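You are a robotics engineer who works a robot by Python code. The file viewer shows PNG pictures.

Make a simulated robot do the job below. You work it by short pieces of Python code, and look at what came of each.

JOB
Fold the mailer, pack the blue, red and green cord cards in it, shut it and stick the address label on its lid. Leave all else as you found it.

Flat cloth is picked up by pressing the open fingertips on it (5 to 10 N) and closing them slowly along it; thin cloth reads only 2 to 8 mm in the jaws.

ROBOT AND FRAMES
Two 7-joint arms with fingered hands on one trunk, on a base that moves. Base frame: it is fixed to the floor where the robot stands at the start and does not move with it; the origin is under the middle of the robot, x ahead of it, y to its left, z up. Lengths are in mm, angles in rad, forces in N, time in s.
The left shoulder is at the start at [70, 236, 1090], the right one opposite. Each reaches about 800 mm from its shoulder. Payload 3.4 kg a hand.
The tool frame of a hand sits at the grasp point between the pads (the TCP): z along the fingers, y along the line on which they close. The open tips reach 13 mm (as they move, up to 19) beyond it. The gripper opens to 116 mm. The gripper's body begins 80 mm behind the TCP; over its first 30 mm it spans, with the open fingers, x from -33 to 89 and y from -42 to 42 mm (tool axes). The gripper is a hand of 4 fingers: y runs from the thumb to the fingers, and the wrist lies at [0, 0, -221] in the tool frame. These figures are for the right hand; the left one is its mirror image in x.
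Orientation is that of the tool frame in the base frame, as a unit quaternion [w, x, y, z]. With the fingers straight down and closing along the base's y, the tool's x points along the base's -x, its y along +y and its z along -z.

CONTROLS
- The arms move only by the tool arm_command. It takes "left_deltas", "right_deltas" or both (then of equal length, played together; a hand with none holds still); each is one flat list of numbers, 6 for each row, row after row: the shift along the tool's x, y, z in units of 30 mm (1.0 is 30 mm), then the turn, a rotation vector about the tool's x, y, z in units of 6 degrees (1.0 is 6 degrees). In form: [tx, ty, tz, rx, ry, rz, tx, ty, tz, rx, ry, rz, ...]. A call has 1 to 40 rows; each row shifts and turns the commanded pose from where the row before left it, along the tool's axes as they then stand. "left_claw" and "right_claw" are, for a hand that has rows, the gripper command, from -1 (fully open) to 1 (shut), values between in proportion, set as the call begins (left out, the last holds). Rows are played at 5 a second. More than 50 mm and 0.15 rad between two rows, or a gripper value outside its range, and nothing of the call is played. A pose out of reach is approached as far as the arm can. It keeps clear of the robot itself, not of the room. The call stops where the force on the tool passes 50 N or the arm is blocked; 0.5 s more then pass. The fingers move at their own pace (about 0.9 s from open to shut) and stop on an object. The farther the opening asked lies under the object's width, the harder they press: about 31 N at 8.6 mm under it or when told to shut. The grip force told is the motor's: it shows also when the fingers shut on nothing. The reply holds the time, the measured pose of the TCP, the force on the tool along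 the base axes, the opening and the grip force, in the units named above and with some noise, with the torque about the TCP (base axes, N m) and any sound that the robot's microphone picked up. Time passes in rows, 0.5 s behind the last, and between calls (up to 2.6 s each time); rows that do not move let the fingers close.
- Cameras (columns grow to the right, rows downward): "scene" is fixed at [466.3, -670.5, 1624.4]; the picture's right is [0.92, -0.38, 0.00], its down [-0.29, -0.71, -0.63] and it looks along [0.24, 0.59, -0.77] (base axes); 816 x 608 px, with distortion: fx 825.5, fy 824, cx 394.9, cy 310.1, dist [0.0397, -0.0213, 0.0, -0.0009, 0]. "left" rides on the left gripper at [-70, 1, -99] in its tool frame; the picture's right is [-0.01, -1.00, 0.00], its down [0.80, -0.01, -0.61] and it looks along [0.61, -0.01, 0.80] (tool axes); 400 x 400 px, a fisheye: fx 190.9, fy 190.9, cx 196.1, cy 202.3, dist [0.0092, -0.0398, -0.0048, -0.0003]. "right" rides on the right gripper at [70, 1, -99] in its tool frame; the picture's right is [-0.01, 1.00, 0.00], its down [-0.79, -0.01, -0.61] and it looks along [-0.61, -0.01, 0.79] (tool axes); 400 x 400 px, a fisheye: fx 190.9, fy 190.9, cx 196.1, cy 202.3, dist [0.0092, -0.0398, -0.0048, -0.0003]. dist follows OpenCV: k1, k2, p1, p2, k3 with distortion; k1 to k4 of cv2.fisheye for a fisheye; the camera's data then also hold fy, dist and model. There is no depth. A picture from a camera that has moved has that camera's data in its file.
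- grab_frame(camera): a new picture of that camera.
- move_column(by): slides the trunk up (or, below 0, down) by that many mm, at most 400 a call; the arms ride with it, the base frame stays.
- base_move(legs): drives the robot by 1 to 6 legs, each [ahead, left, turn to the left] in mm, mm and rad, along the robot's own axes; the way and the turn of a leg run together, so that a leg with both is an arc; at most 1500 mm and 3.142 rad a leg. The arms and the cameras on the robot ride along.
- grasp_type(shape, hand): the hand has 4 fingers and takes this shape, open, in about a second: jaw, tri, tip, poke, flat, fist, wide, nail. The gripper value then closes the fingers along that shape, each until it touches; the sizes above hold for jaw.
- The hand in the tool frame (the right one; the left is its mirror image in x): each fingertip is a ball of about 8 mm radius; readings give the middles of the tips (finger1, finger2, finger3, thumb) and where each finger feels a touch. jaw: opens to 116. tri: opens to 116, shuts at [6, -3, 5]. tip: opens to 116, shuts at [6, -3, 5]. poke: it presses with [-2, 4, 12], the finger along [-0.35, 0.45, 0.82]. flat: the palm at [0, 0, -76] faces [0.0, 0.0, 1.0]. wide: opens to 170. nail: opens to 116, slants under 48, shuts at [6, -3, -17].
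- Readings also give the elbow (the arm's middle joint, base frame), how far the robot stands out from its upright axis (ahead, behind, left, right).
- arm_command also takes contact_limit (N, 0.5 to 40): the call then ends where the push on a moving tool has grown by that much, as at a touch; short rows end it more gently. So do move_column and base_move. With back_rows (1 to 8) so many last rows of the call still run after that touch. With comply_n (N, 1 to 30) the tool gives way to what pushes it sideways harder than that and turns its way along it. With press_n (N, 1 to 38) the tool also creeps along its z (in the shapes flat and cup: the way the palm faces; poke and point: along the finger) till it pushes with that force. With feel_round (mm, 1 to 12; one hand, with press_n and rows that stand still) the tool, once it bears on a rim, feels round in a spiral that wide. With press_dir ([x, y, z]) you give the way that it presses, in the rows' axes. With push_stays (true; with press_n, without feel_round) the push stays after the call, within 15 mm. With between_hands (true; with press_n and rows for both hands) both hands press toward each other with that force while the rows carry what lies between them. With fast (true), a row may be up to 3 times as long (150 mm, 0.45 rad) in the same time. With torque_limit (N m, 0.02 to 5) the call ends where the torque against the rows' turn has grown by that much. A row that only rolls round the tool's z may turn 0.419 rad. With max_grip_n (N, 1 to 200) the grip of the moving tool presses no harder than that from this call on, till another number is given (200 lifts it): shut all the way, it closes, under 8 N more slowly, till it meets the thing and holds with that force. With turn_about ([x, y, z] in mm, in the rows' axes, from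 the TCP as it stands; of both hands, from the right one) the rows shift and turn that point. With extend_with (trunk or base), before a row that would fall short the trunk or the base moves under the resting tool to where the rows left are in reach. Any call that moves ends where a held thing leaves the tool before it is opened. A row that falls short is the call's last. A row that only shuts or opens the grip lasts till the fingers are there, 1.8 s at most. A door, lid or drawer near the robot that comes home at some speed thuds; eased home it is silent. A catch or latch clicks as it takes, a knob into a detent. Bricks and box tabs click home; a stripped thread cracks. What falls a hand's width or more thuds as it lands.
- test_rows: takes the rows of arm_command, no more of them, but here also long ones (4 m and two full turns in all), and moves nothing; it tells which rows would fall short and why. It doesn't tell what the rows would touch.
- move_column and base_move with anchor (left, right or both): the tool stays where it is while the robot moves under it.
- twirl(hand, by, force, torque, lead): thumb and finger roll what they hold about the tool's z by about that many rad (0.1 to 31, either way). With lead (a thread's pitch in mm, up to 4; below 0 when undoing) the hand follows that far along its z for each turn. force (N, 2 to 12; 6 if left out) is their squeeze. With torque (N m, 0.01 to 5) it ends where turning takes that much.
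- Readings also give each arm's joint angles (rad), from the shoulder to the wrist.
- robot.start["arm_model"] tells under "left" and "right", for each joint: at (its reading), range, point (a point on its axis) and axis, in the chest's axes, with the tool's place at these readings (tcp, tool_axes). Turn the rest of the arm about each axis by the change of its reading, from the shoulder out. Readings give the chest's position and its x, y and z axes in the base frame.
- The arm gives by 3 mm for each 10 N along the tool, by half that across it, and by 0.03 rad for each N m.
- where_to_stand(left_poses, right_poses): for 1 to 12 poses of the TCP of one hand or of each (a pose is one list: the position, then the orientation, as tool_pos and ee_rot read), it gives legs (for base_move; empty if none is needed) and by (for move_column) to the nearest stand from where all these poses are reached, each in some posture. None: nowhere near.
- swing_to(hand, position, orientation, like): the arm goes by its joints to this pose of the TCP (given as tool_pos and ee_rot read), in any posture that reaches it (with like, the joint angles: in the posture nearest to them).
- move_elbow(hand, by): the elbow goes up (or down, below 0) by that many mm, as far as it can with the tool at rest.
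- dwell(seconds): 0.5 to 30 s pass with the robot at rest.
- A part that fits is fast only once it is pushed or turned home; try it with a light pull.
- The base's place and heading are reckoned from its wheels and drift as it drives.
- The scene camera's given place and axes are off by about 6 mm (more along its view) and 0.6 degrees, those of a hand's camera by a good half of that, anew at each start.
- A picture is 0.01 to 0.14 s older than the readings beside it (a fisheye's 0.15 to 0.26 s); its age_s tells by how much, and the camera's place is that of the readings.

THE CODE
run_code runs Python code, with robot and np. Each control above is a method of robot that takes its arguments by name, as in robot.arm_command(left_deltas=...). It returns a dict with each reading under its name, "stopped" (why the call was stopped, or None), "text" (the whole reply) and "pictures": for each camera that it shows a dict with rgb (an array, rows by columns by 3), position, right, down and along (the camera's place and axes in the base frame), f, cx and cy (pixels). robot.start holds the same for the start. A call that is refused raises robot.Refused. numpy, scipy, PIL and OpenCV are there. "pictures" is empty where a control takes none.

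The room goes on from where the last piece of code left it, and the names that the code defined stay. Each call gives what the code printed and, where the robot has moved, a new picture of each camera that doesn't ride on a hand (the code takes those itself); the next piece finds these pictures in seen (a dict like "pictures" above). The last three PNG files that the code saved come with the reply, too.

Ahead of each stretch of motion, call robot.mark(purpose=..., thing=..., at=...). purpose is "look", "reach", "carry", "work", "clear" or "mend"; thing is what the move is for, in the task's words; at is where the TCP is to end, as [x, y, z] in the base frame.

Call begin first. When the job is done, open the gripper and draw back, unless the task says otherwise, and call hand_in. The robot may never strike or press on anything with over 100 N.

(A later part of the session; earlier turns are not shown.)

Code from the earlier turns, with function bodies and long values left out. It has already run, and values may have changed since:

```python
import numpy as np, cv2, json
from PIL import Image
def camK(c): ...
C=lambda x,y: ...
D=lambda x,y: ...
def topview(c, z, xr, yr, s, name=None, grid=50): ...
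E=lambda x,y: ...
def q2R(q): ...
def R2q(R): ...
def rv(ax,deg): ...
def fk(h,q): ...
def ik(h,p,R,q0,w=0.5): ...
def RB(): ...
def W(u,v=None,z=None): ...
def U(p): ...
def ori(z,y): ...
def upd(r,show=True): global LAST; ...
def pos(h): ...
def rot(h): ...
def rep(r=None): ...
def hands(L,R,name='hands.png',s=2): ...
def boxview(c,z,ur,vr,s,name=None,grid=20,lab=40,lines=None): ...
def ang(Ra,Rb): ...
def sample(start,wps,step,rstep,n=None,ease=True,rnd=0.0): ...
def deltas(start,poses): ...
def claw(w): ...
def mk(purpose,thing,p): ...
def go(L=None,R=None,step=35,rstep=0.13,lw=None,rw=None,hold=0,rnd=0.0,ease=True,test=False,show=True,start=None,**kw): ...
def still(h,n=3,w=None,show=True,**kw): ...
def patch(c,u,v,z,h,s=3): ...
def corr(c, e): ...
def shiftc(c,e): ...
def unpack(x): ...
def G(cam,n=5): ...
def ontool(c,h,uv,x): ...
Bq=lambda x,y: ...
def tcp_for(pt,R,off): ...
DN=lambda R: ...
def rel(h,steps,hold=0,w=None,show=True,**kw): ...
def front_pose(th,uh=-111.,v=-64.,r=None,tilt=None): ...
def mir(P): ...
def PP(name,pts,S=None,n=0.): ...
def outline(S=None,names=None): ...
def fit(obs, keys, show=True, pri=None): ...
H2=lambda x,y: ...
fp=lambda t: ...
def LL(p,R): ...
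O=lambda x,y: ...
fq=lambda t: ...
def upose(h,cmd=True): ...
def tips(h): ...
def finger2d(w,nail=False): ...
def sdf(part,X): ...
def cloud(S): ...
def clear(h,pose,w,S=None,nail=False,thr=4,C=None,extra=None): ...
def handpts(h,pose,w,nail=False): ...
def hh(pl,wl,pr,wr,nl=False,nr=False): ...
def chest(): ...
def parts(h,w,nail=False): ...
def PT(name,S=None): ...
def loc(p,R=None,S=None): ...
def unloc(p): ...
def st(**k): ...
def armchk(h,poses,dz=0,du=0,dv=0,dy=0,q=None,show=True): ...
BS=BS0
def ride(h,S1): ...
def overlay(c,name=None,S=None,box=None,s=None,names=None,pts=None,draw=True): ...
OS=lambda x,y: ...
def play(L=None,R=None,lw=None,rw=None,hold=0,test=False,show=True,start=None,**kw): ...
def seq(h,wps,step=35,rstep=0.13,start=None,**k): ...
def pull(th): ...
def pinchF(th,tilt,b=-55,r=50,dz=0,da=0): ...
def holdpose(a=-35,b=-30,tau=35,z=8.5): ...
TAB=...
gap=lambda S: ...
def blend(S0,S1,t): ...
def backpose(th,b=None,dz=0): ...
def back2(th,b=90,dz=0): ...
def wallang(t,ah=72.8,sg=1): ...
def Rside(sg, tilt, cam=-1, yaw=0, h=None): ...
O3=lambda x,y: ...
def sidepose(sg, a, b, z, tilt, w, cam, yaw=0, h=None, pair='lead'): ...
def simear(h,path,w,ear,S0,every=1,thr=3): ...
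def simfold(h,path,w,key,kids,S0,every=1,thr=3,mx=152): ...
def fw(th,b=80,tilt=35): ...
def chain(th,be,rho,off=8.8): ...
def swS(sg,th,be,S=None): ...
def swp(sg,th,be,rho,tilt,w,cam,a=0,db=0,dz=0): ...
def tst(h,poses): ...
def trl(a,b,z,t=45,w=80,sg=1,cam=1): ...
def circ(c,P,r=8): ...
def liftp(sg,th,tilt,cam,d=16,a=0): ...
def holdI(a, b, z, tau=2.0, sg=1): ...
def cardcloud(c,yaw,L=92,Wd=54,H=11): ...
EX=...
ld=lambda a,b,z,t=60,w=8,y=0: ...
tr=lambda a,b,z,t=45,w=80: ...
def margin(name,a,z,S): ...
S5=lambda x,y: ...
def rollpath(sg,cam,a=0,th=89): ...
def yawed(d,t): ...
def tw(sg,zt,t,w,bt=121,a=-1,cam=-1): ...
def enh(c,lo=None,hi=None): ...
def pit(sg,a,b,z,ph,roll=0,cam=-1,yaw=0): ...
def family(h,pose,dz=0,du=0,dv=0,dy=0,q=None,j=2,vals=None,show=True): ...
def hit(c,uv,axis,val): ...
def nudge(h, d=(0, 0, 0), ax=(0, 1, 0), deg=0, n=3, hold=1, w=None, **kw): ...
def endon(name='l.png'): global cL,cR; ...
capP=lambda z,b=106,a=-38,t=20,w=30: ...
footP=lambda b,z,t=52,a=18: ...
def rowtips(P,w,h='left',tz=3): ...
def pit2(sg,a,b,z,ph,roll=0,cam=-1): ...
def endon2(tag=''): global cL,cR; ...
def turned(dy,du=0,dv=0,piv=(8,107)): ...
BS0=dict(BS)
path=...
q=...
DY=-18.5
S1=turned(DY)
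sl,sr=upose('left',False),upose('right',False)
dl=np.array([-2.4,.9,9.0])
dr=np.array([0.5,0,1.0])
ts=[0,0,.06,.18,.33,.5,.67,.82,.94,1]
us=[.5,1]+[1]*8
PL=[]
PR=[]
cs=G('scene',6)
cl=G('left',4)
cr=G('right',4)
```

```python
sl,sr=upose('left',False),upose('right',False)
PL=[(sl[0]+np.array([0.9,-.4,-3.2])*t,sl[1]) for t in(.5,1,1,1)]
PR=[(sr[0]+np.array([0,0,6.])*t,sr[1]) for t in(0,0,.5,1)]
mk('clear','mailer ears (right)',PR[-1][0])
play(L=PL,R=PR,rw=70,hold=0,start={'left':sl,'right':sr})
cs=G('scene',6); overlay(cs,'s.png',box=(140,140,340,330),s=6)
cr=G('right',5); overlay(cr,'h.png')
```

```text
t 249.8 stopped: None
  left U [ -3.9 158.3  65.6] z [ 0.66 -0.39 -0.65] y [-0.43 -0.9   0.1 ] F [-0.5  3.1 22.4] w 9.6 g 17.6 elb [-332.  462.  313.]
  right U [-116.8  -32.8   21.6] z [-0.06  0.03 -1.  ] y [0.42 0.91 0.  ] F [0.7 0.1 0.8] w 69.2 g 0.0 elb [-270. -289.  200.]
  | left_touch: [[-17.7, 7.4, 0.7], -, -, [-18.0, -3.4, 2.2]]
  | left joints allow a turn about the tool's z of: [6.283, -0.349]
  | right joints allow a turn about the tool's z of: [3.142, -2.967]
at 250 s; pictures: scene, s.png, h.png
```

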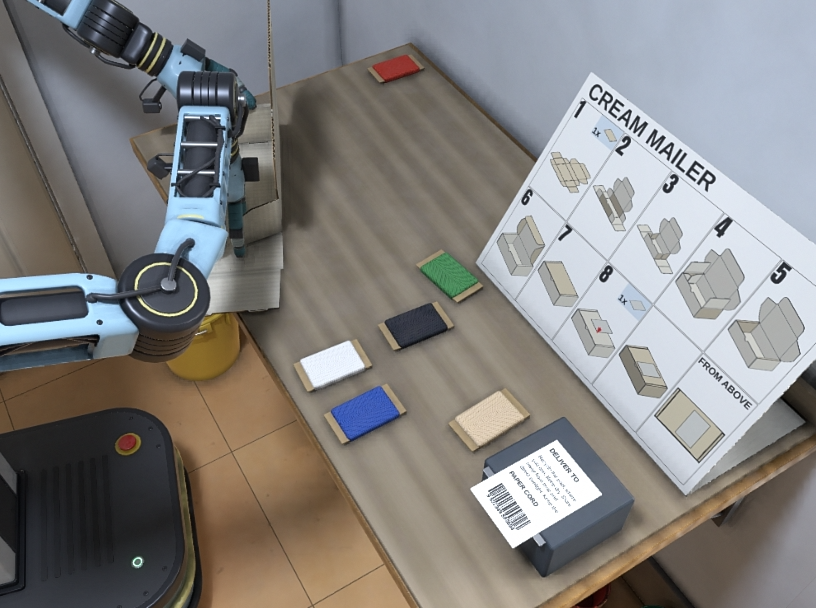

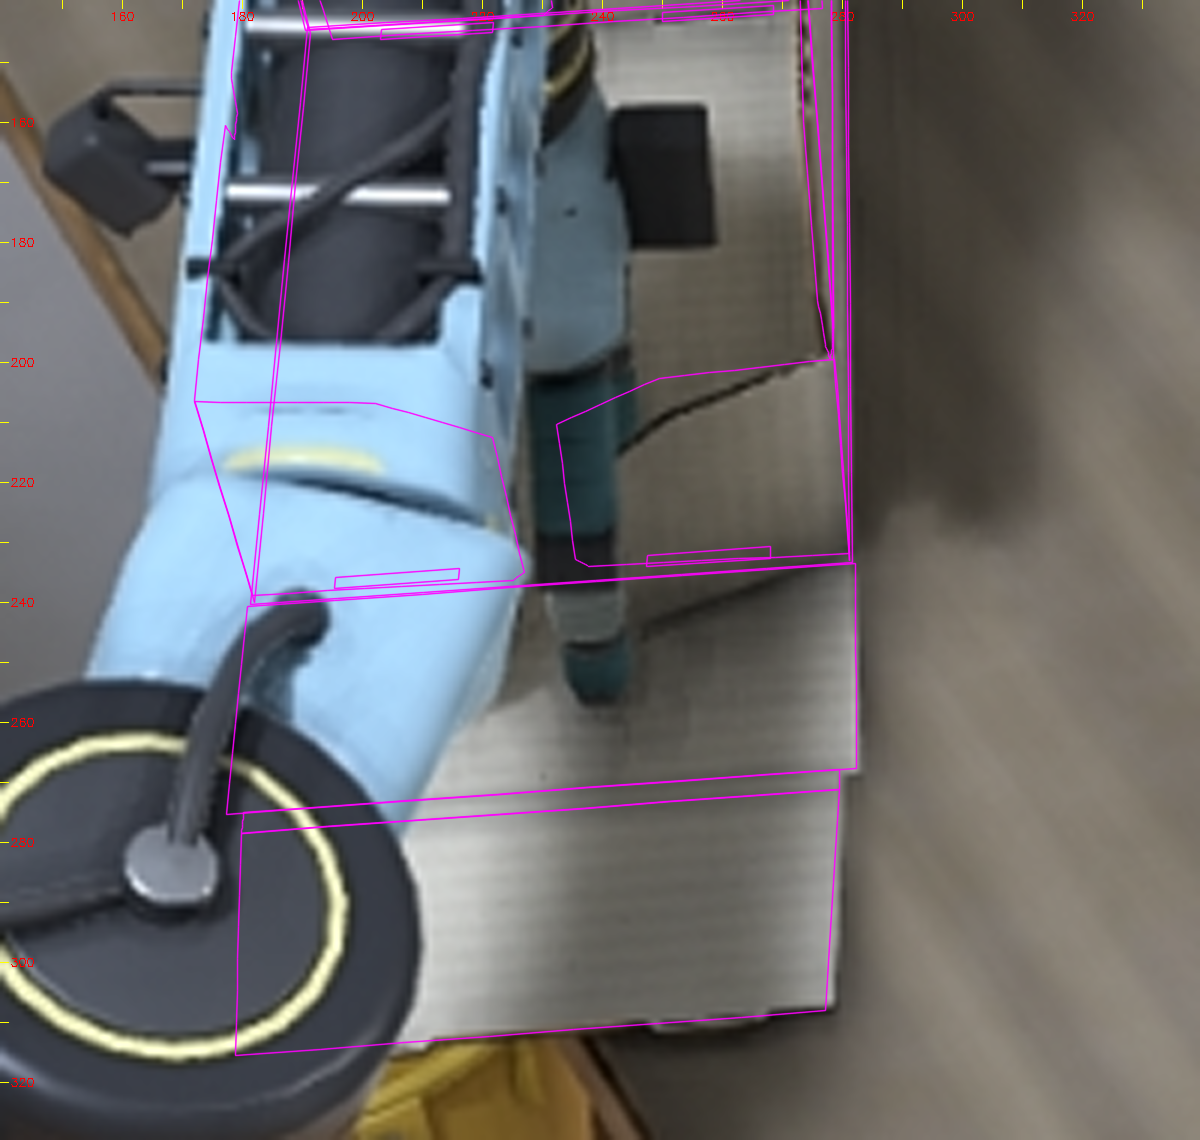

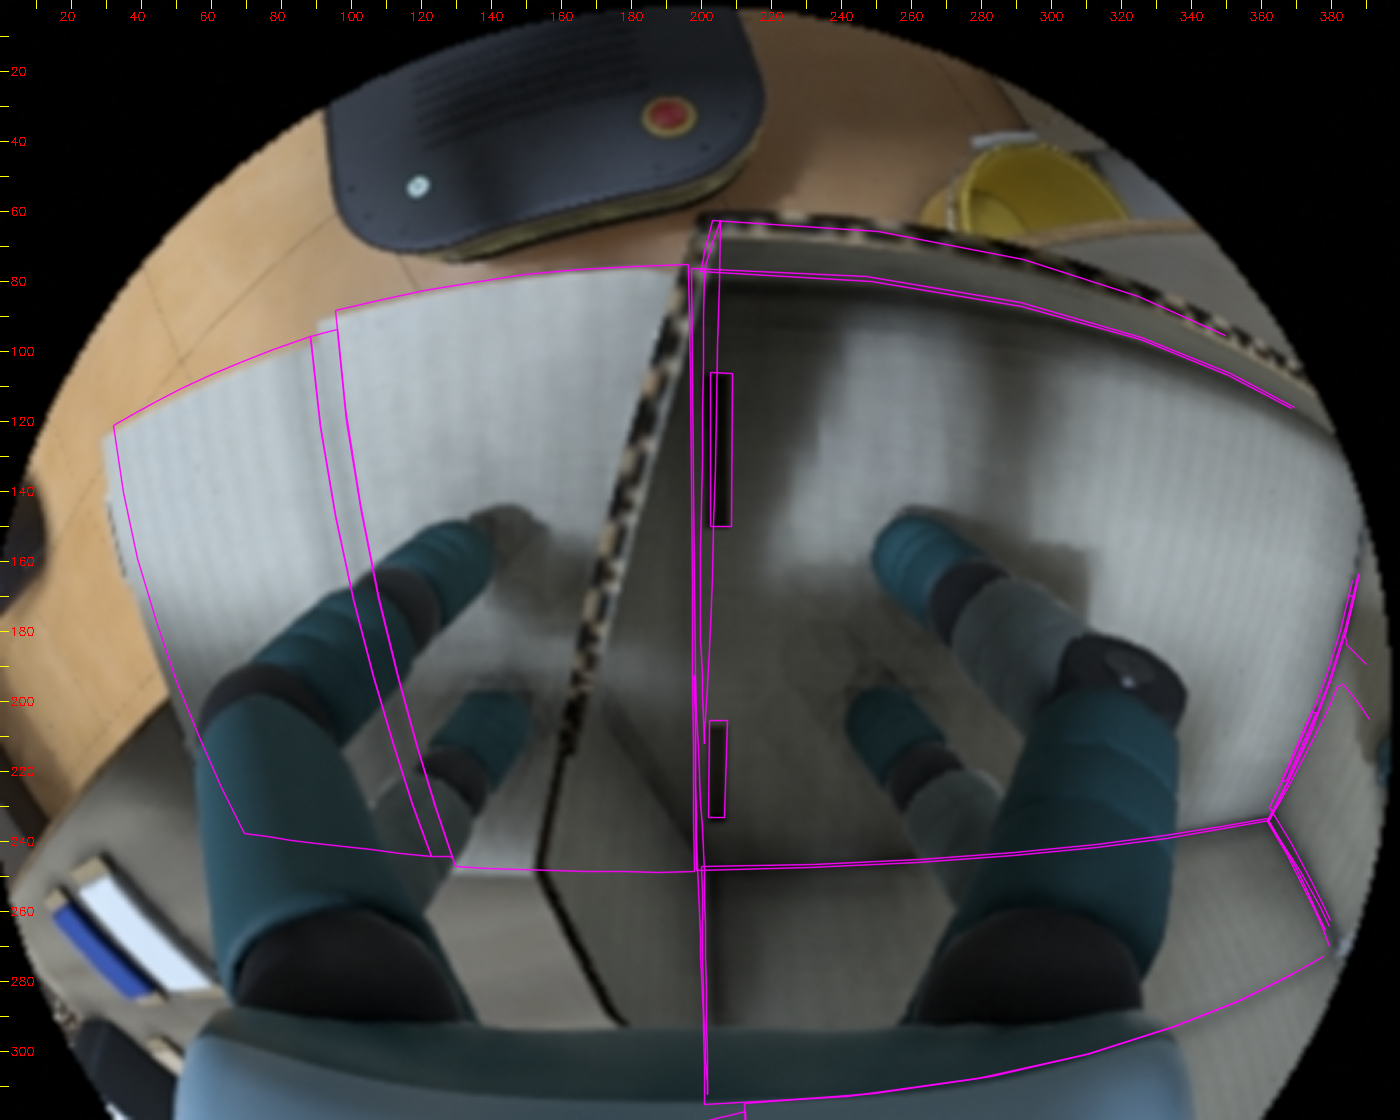

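```python
BS.update(eFR=72,eBR=68)
overlay(cr,'h.png')
def lead(sg,a,b,z,t,w): return sidepose(sg,a,b,z,t,w,-1,pair='lead')
sl,sr=upose('left',False),upose('right',False)
Q=rv((0,0,1),BS['yaw'])
TL=14
wL=[(sl[0]+Q@np.array([-12,0,32.]),sl[1]), sidepose(1,0,40,112,TL,116,-1,pair='mid'), lead(1,1,-146,92,TL,116), lead(1,1,-147,56,TL,116)]
wR=[(sr[0]+np.array([0,0,62.]),sr[1]), sidepose(-1,-15,-200,92,15,116,-1), sidepose(-1,-30,-272,35,36,116,-1), sidepose(-1,-30,-270,-18,36,116,-1)]
pL=seq('left',wL,start=sl,rnd=0.7); pR=seq('right',wR,start=sr,rnd=0.7)
print(len(pL),len(pR))
print(tst('left',pL)); print(tst('right',pR))
armchk('left',pL[1::2]+[pL[-1],lead(1,1,-112,41,TL,116),sidepose(1,0,45,9,0,30,-1,pair='mid')])
for i,P in enumerate(pL): print(i,unloc(P[0]).round(),clear('left',P,min(116,30+26*i),thr=5)[:3],hh(P,116,pR[min(i,len(pR)-1)],116))
for i,P in enumerate(pR): print(i,unloc(P[0]).round(),clear('right',P,min(116,70+26*i),thr=5,extra=EX)[:3])
print(finger2d(116,False))
```

```text
14 12
left hand would fall short: row 12, 13 (row 12: the arm would meet the other arm; short by 7.0 mm and 0.0 rad; the last pose is in reach with the trunk moved by 50.0 mm; with extend_with the robot looks for a place from which the 
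every row is in reach
  e 0.0 [ 0.56  1.78 -0.79  2.4  -2.14  0.59  2.45] elb [-347.  464.  333.] wr [-154.  243.  250.]
  e 0.0 [ 0.68  1.55 -0.69  2.29 -1.77  1.03  2.19] elb [-313.  456.  286.] wr [-121.  219.  289.]
  e 0.0 [ 0.87  1.28 -0.72  2.12 -1.66  1.44  2.15] elb [-263.  426.  245.] wr [-81. 192. 316.]
  e 0.0 [ 1.02  1.05 -0.8   1.93 -1.57  1.74  2.17] elb [-218.  385.  228.] wr [-39. 160. 330.]
  e 0.0 [ 1.05  0.91 -0.86  1.92 -1.59  1.78  2.3 ] elb [-197.  354.  216.] wr [-44. 110. 318.]
  e 0.0 [ 1.05  0.77 -0.94  1.95 -1.67  1.74  2.44] elb [-182.  320.  200.] wr [-70.  54. 298.]
  e 0.0 [ 0.99  0.74 -1.    1.95 -1.76  1.67  2.45] elb [-186.  314.  184.] wr [-77.  39. 260.]
  e 0.0 [ 0.99  0.74 -1.    1.95 -1.76  1.67  2.45] elb [-186.  314.  184.] wr [-77.  39. 260.]
  e 0.0 [ 0.94  0.84 -0.98  1.93 -1.74  1.63  2.35] elb [-198.  337.  186.] wr [-62.  71. 245.]
  e 0.0 [ 0.97  0.95 -1.04  1.91 -1.88  1.71  2.23] elb [-209.  362.  202.] wr [-47. 106. 235.]
0 [ 11. 111.  81.] [] (76.4, 'f2m')
1 [  5. 106.  98.] [] (72.9, 'f1m')
2 [  4.  96. 102.] [] (82.3, 'f1d')
3 [  3.  86. 104.] [] (106.0, 'f1d')
4 [  2.  77. 107.] [] (130.4, 'f1d')
5 [  2.  67. 110.] [] (155.3, 'f1d')
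6 [  1.  57. 112.] [] (178.2, 'f1d')
7 [  0.  47. 115.] [] (197.4, 'f2d')
8 [  0.  27. 112.] [] (206.6, 'f2d')
9 [  0.  -3. 104.] [] (200.2, 'f2d')
10 [  1. -35.  94.] [] (184.7, 'f2d')
11 [  1. -66.  84.] [] (163.1, 'f2d')
12 [  1. -81.  62.] [] (137.3, 'f2d')
13 [  1. -82.  45.] [] (127.7, 'f2d')
0 [  -4. -110.   39.] []
1 [  -5. -113.   70.] []
2 [  -6. -133.   83.] []
3 [  -8. -167.   82.] []
4 [ -11. -201.   81.] []
5 [ -13. -234.   81.] []
6 [ -16. -265.   73.] []
7 [ -20. -288.   51.] []
8 [ -25. -309.   25.] []
9 [ -29. -324.   -3.] []
10 [ -30. -327.  -36.] []
11 [ -30. -326.  -53.] []
(array([ 27., -77.]), array([ 53.1959214, -40.0424067]), array([ 62.63122535, -14.10527041]), array([66.,  5.]))
at 250 s; pictures: scene, h.png
```

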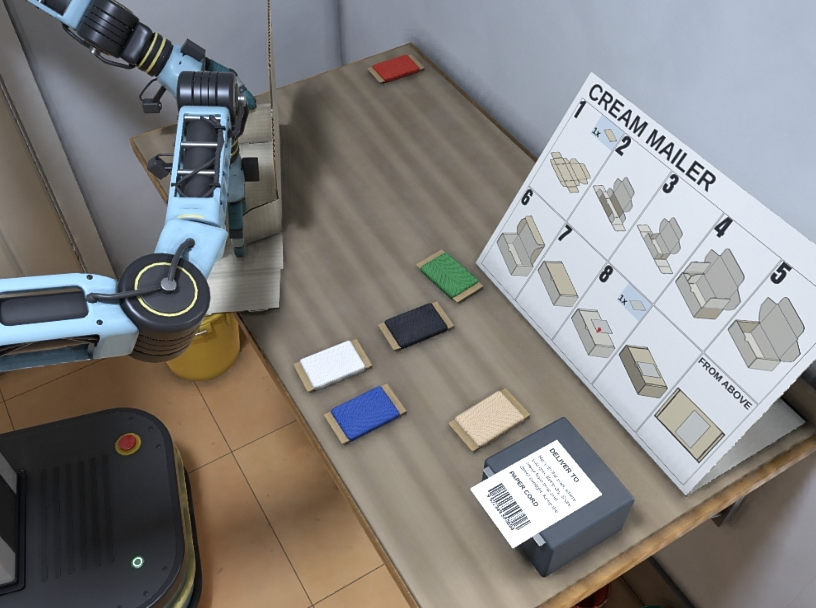

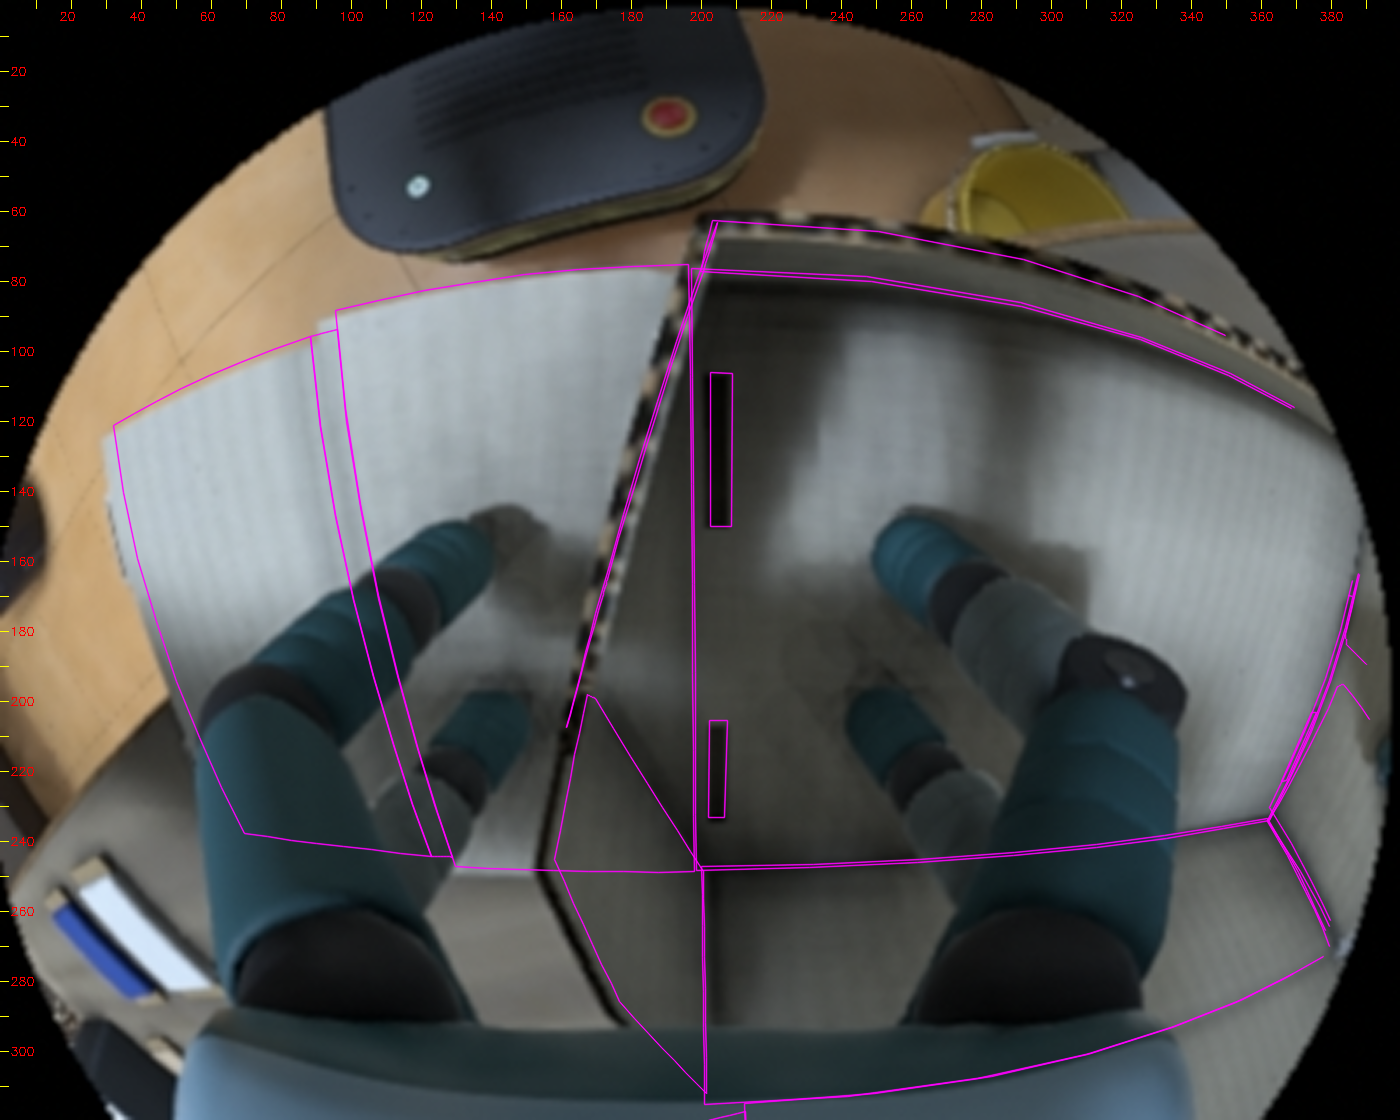

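```python
BS.update(eBR=66)
sl=upose('left'); sr=upose('right',False)
wL=[(sl[0]+Q@np.array([-10,-2,36.]),sl[1]), lead(1,1,-148,94,TL,116), lead(1,1,-149,58,TL,116)]
pL=seq('left',wL,start=sl,rnd=0.7); pR=seq('right',wR,start=sr,rnd=0.7,step=32)
print(len(pL),len(pR))
bad=False
for i,P in enumerate(pL):
    c=clear('left',P,min(116,30+26*i),thr=4)[:3]; d=hh(P,116,pR[min(i,len(pR)-1)],116); print(i,unloc(P[0]).round(),c,d); bad|=(i>0 and len(c)>0) or d[0]<25
r=play(L=pL,R=pR,start={'left':sl,'right':sr},test=True)
if not bad and 'short' not in r['text'].split('\n')[0]:
    mk('reach','mailer right ears (left hand) and right side panel (right hand)',pR[-1][0])
    play(L=pL,R=pR,lw=116,rw=116,start={'left':sl,'right':sr})
    cs=G('scene',6); overlay(cs,'s.png',box=(110,60,370,360),s=4)
    cl=G('left',5); overlay(cl,'l.png'); cr=G('right',5); overlay(cr,'r.png')
    print(unloc(tips('left')).round(1),unloc(tips('right')).round(1))
```

```text
10 13
0 [ 14. 109.  77.] [] (74.0, 'f2m')
1 [ 9. 95. 94.] [] (61.1, 'f2m')
2 [ 7. 69. 94.] [(-2.7, 'oL', 'thd'), (-2.7, 'sL', 'thd'), (3.3, 'iL', 'thd')] (49.6, 'f2d')
3 [ 6. 41. 92.] [(-5.3, 'iL', 'thd'), (-5.3, 'sL', 'thd'), (1.1, 'oL', 'thd')] (51.3, 'f1d')
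4 [ 5. 13. 90.] [] (54.5, 'f1d')
5 [  4. -15.  88.] [] (58.1, 'f1d')
6 [  3. -42.  86.] [] (61.7, 'f1d')
7 [  2. -69.  82.] [] (62.5, 'f1d')
8 [  1. -83.  64.] [] (69.2, 'f2d')
9 [  1. -84.  47.] [] (89.9, 'f2d')
13 rows: ['every row is in reach', 'left fingertips at the last pose, as now bent (base frame): [[558.0, 238.0, 808.0], [595.0, 231.0, 804.0], [598.0, 240.0, 802.0], [564.0, 256.0, 802.0]]', 'right fingertips at the last pose, as now bent (base frame): [[468.0, 62.0, 731.0], [504.0, 51.0, 731.0], [483.0, -15.0, 681.0], [447.0, -4.0, 682.0]]']
at 250 s; pictures: scene
```

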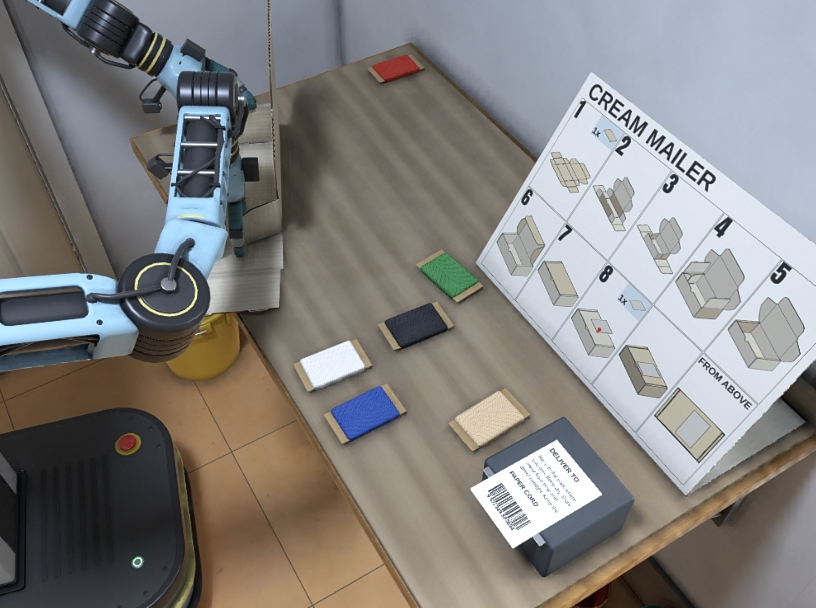

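```python
wL=[(sl[0]+Q@np.array([-10,-2,56.]),sl[1]), lead(1,1,-148,100,TL,116), lead(1,1,-149,58,TL,116)]
pL=seq('left',wL,start=sl,rnd=0.7,step=33)
print(len(pL),len(pR))
bad=False
for i,P in enumerate(pL):
    c=clear('left',P,min(116,30+26*i),thr=5)[:3]; d=hh(P,116,pR[min(i,len(pR)-1)],116); print(i,unloc(P[0]).round(),c,d); bad|=(i>0 and len(c)>0) or d[0]<25
r=play(L=pL,R=pR,start={'left':sl,'right':sr},test=True)
if not bad and 'short' not in r['text'].split('\n')[0]:
    mk('reach','mailer right ears (left hand) and right side panel (right hand)',pR[-1][0])
    play(L=pL,R=pR,lw=116,rw=116,start={'left':sl,'right':sr})
    cs=G('scene',6); overlay(cs,'s.png',box=(110,60,370,360),s=4)
    cl=G('left',5); overlay(cl,'l.png'); cr=G('right',5); overlay(cr,'r.png')
    print(unloc(tips('left')).round(1),unloc(tips('right')).round(1))
```

```text
11 13
0 [ 16. 110.  76.] [] (74.1, 'f2m')
1 [ 11. 106. 105.] [] (71.9, 'f2m')
2 [  8.  88. 114.] [] (69.9, 'f2m')
3 [  7.  60. 110.] [] (72.4, 'f2d')
4 [  6.  33. 106.] [] (75.3, 'f1d')
5 [  5.   5. 102.] [] (78.5, 'f1d')
6 [  3. -22.  98.] [] (81.9, 'f1d')
7 [  2. -50.  94.] [] (81.8, 'f2d')
8 [  1. -74.  86.] [] (82.4, 'f2d')
9 [  1. -83.  63.] [] (92.8, 'f2d')
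10 [  1. -84.  47.] [] (108.3, 'f2d')
13 rows: ['every row is in reach', 'left fingertips at the last pose, as now bent (base frame): [[558.0, 238.0, 808.0], [595.0, 231.0, 804.0], [598.0, 240.0, 802.0], [564.0, 256.0, 802.0]]', 'right fingertips at the last pose, as now bent (base frame): [[468.0, 62.0, 731.0], [504.0, 51.0, 731.0], [483.0, -15.0, 681.0], [447.0, -4.0, 682.0]]']
t 252.9 stopped: None
  left U [-100.2  -14.4   44.5] z [-0.1  -0.21 -0.97] y [-0.4  -0.89  0.23] F [-0.3 -0.5  5.9] w 115.8 g 0.1 elb [-186.  308.  174.]
  right U [-233.1 -220.9  -45.5] z [ 0.27  0.56 -0.78] y [0.33 0.71 0.62] F [-3.6 -7.  17.6] w 115.2 g 0.1 elb [-524. -521.  210.]
  | left_touch: [-, -, [22.8, -74.4, 9.4], -]
  | right_touch: [[18.4, 71.0, 5.0], [-19.1, 74.3, 3.3], -, -]
  | left joints allow a turn about the tool's z of: [5.411, -0.524]
  | right joints allow a turn about the tool's z of: [3.491, -2.443]
[[ -15.2 -152.3   55.5]
 [  22.9 -152.1   54.3]
 [  21.1  -22.1   25.1]
 [ -17.5  -24.5   25.2]] [[ -48.7 -271.8   -0.4]
 [ -10.7 -269.3    4.6]
 [ -10.1 -378.5  -90.2]
 [ -48.1 -378.8  -89.5]]
at 253 s; pictures: scene, s.png, l.png, r.png
```

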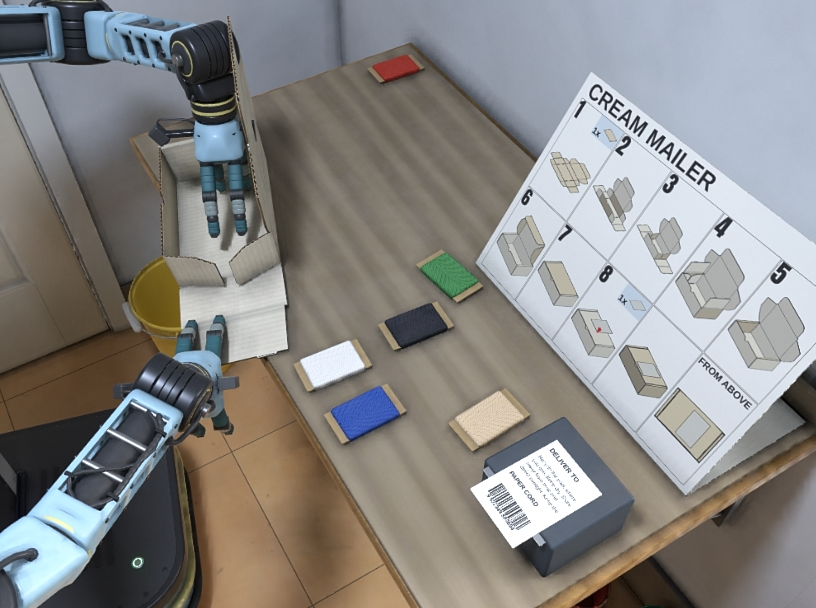

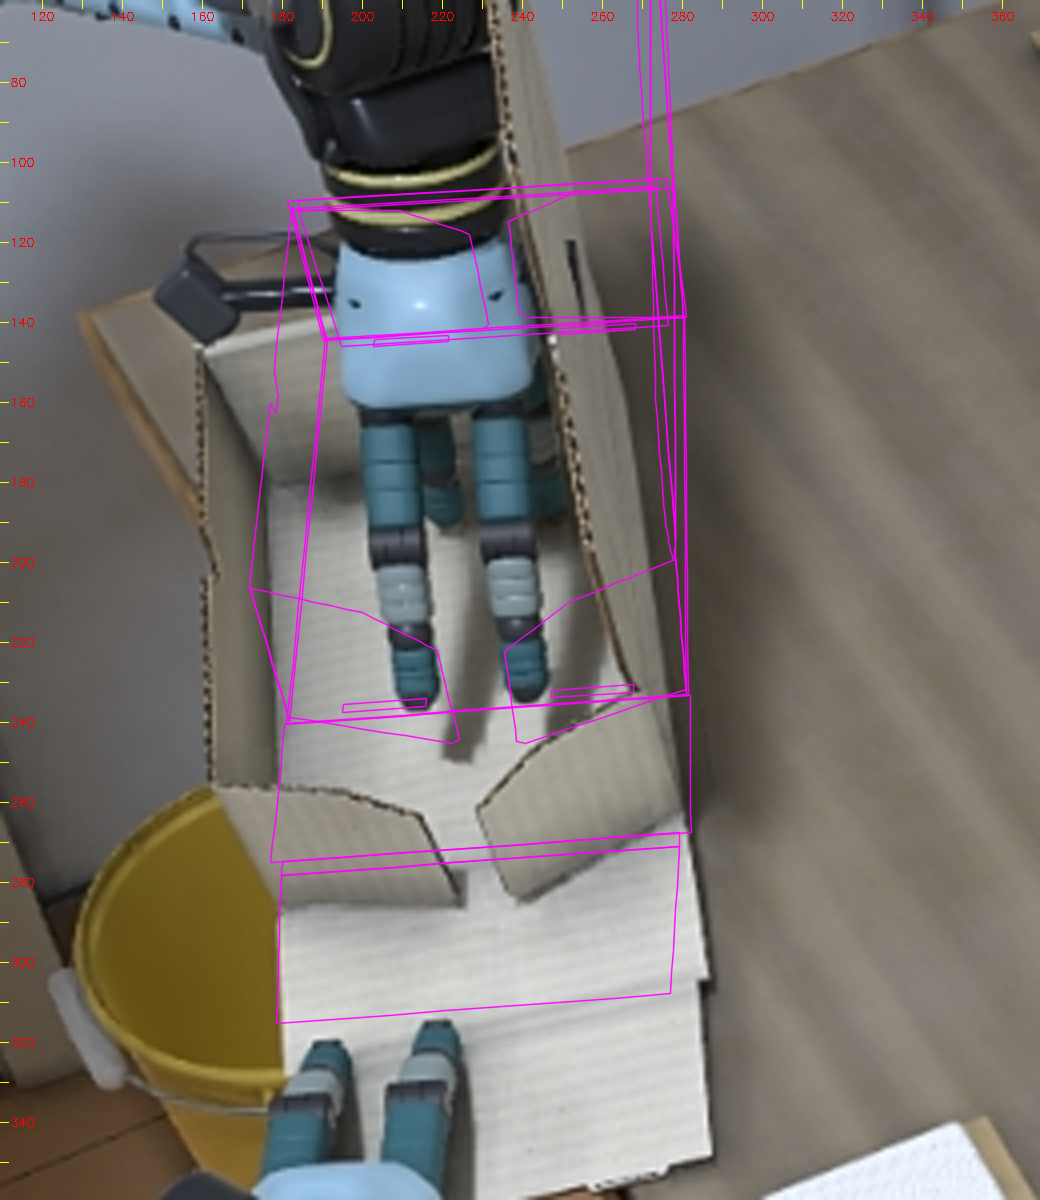

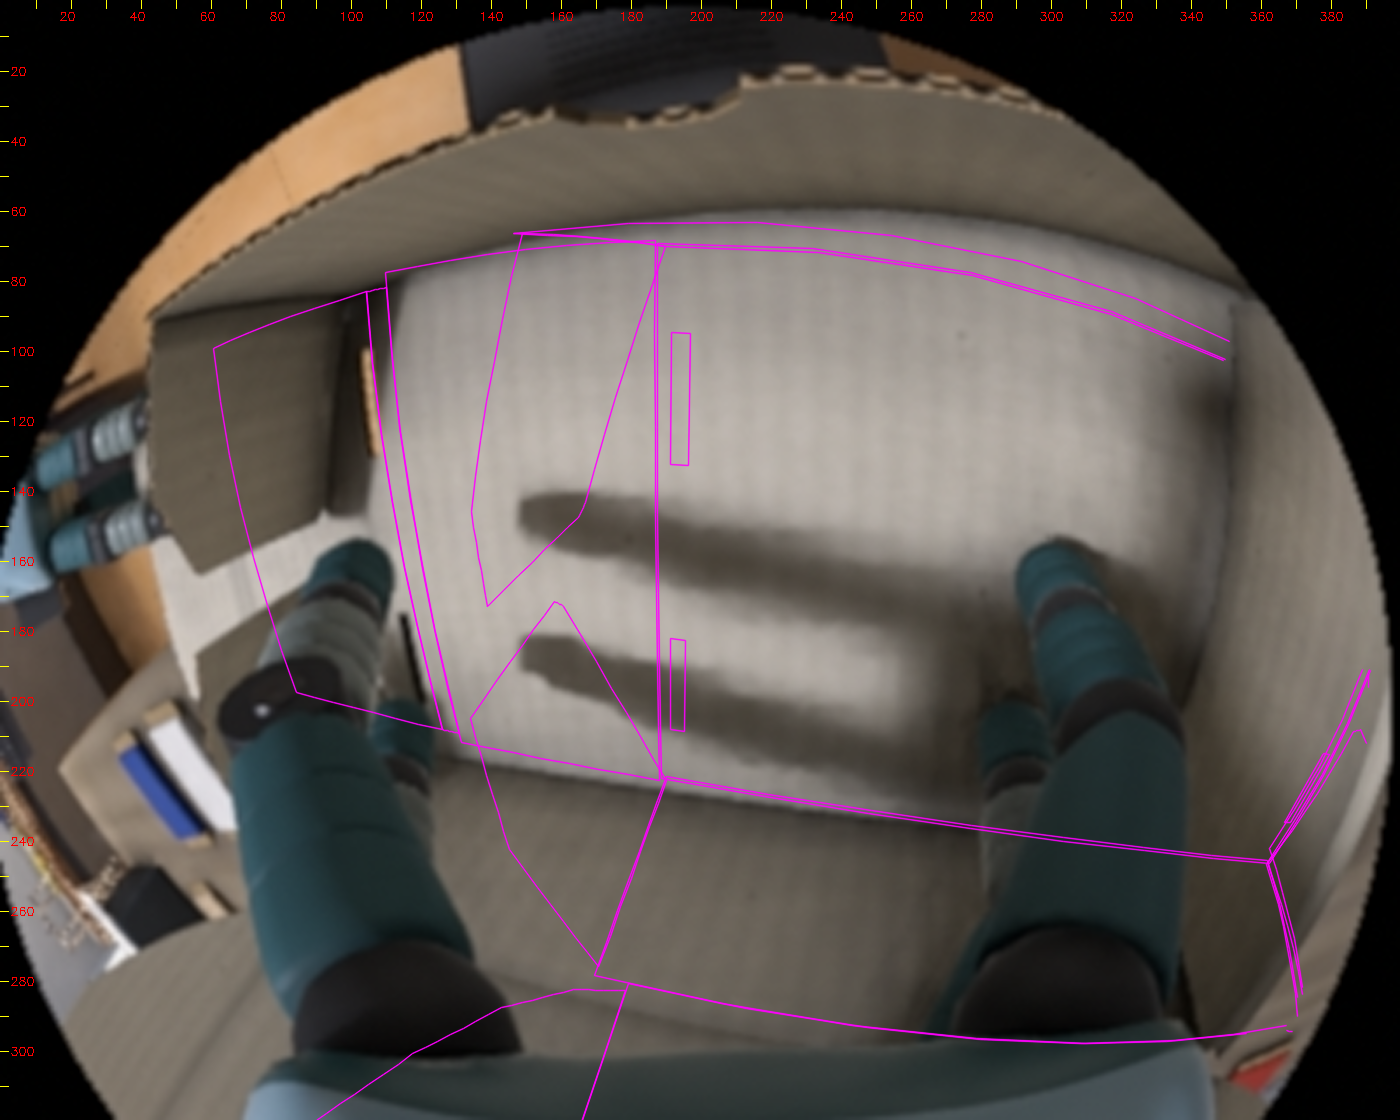

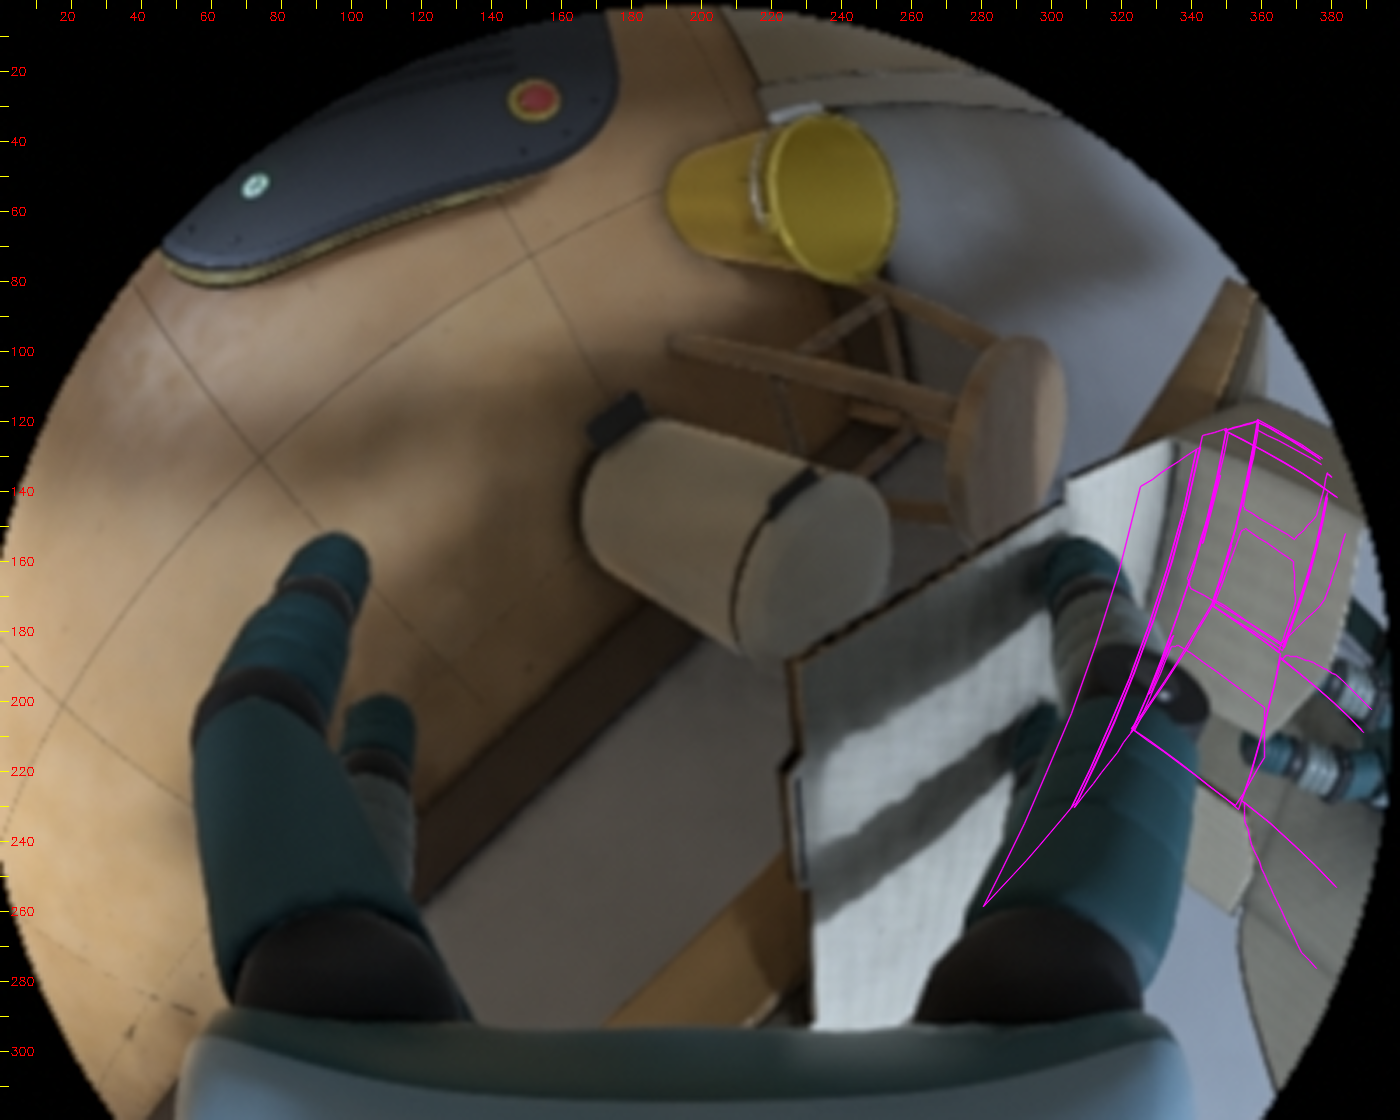

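```python
sl,sr=upose('left',False),upose('right',False)
PL=[(sl[0]+np.array([0,0,-z]),sl[1]) for z in(0,2,6,11,15,18)]
PR=[(sr[0]+np.array([0,0,z]),sr[1]) for z in(5,12,19,24,26,26)]
mk('mend','mailer (set it flat again)',PL[-1][0])
play(L=PL,R=PR,hold=1,start={'left':sl,'right':sr})
cs=G('scene',6); cl=G('left',5); cr=G('right',5)
overlay(cs,'s.png',box=(130,110,330,380),s=4.6,draw=False)
overlay(cl,'l.png',draw=False)
print(unloc(tips('left')).round(1),unloc(tips('right')).round(1))
```

```text
t 255.0 stopped: None
  left U [-100.5  -13.5   28.2] z [-0.1  -0.2  -0.97] y [-0.4  -0.89  0.23] F [1.  0.4 9.8] w 115.2 g 0.0 elb [-188.  310.  170.]
  right U [-232.5 -217.3  -24.6] z [ 0.26  0.54 -0.8 ] y [0.34 0.73 0.6 ] F [2.3 1.1 6.9] w 115.2 g 0.0 elb [-520. -524.  216.]
  | left_touch: [-, -, [19.8, -73.3, 9.9], [-18.6, -67.9, 11.3]]
  | right_touch: [[19.2, 58.7, 10.9], [-19.5, 59.1, 11.3], -, -]
  | left joints allow a turn about the tool's z of: [5.411, -0.524]
  | right joints allow a turn about the tool's z of: [3.491, -2.443]
[[ -15.9 -151.8   38.9]
 [  22.2 -151.5   37.8]
 [  20.5  -21.4    9.2]
 [ -16.9  -22.2    9.6]] [[ -50.  -272.4    8.3]
 [ -11.3 -273.3    8.1]
 [ -11.1 -376.2  -68. ]
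 [ -49.1 -376.7  -67. ]]
at 255 s; pictures: scene, s.png, l.png
```

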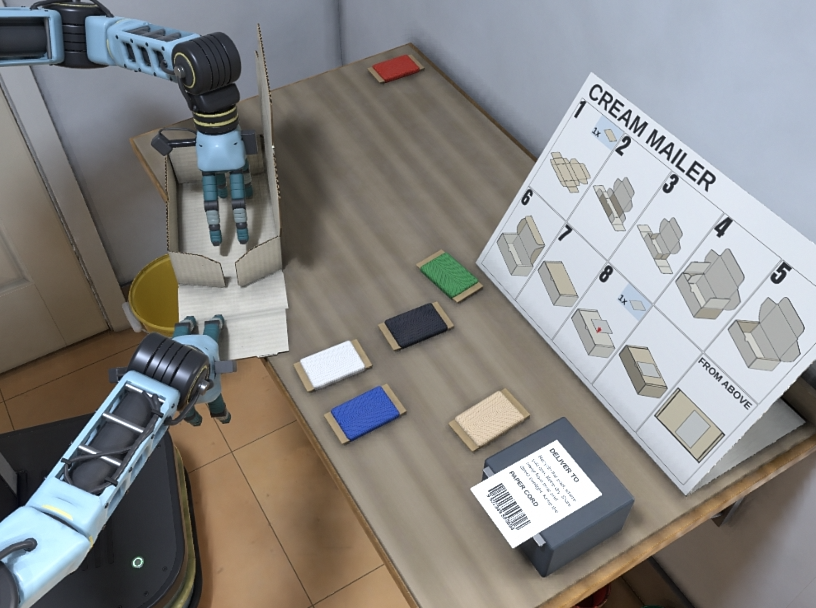

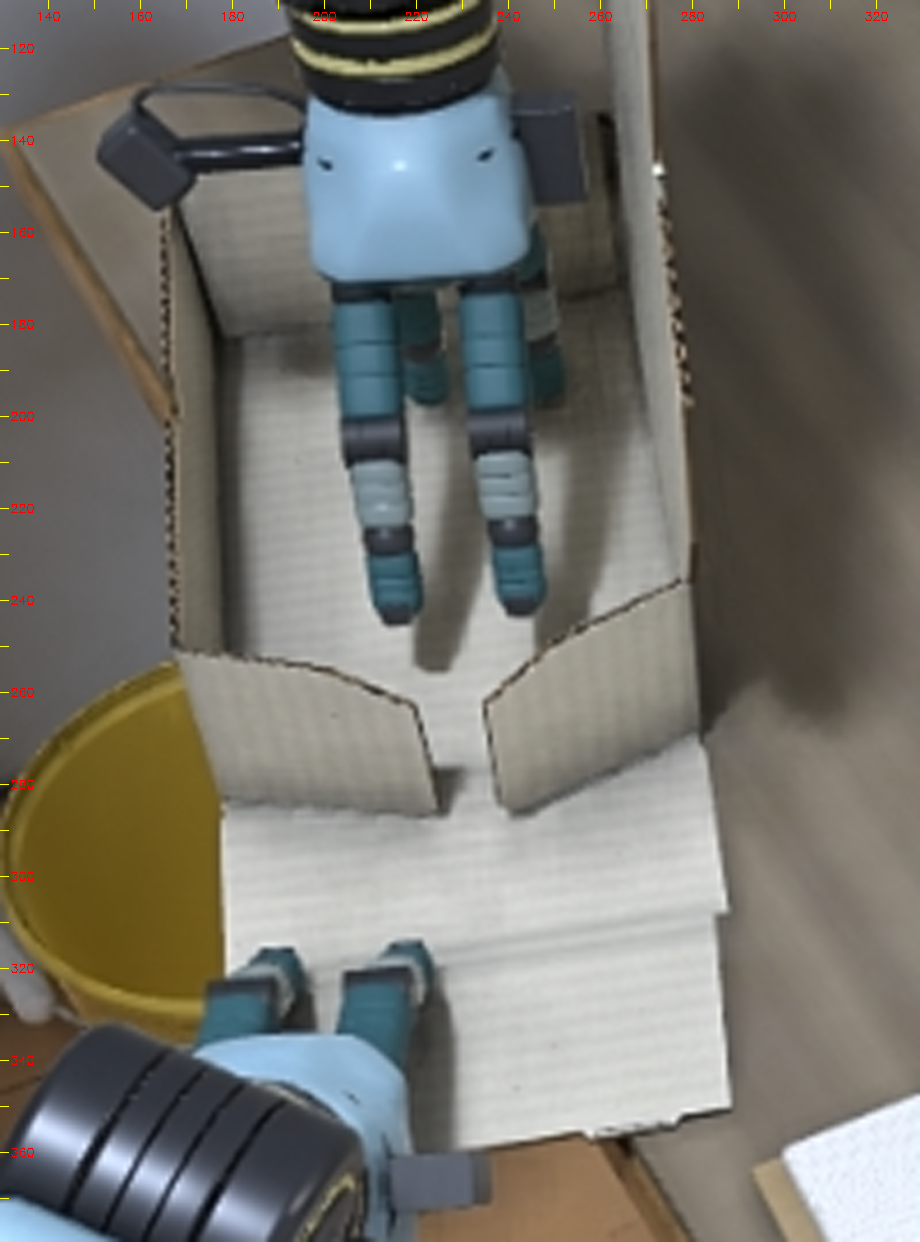

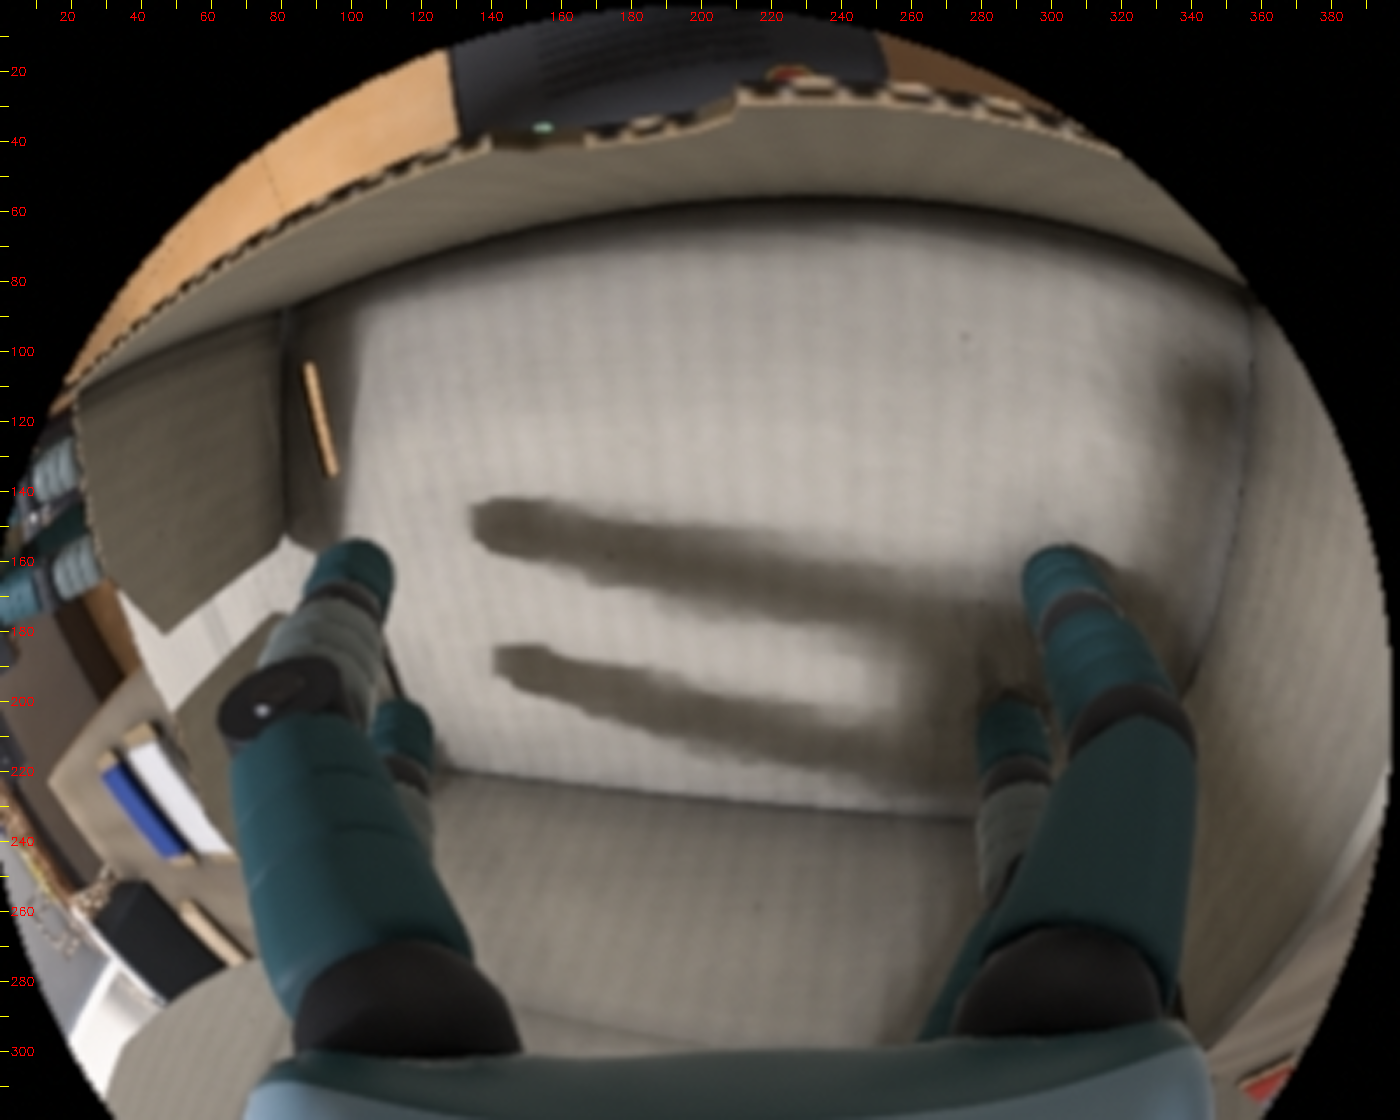

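```python
BS1=dict(BS); c0=loc((-5,-78,0))[0]; BS.update(u=c0[0],v=c0[1],yaw=-22)
obs=[(cs,(177.8,284),'base',(-73.5,-110.5)),(cs,(282,270),'base',(73.5,-110.5)),(cs,(287.3,307.7),'oR',(73.5,-179)),(cs,(288.3,350.3),'iR',(66,-253.5)),
(cl,(88,103.5),'base',(-53,-104.8)),(cl,(95,135),'base',(-22.6,-104.8))]
fit(obs[:4],['u','v','yaw'])
fit([(cs,(167.7,250.6),'F',(-139.7,-108.5)),(cs,(278.5,235.3),'B',(141,-108.5)),(cs,(219.8,263),'eFR',(-122,-175)),(cs,(235,262.3),'eBR',(122,-175))],['F','B','eFR','eBR'])
print(BS, (np.array([BS['u']-BS1['u'],BS['v']-BS1['v'],0])@rv((0,0,1),BS1['yaw'])).round(1))
overlay(cs,'s.png',box=(130,110,330,380),s=4.6); overlay(cl,'l.png')
print(unloc(tips('left')).round(1),unloc(tips('right')).round(1))
```

```text
{'u': -107.9, 'v': -4.2, 'yaw': -20.2} [1.2 1.4 1.5 1.2]
{'F': 90.6, 'B': 87.3, 'eFR': 74.2, 'eBR': 68.4} [0.7 0.  0.7 0. ]
{'u': -107.85613152493885, 'v': -4.224699249943185, 'yaw': -20.18969104723697, 'z': 0.0, 'F': 90.60424317269089, 'B': 87.25470143673127, 'eFL': 90, 'eFR': 74.19664474456765, 'eBL': 89, 'eBR': 68.43870154678449, 'lid': 0, 'wL': 0.0, 'wR': 0, 'T': 0.0, 'oL': 90, 'sL': 90, 'iL': 90, 'oR': 0.0, 'sR': 0.0, 'iR': 0.0, 'pit': 0} [ -8.4 -80.6   0. ]
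[[-13.6 -70.2  38.9]
 [ 24.4 -73.3  37.8]
 [ 34.   56.5   9.2]
 [ -3.4  58.9   9.6]] [[ -58.1 -187.4    8.3]
 [ -19.7 -191.7    8.1]
 [ -28.3 -294.3  -68. ]
 [ -66.2 -291.4  -67. ]]
at 255 s; pictures: s.png, l.png
```

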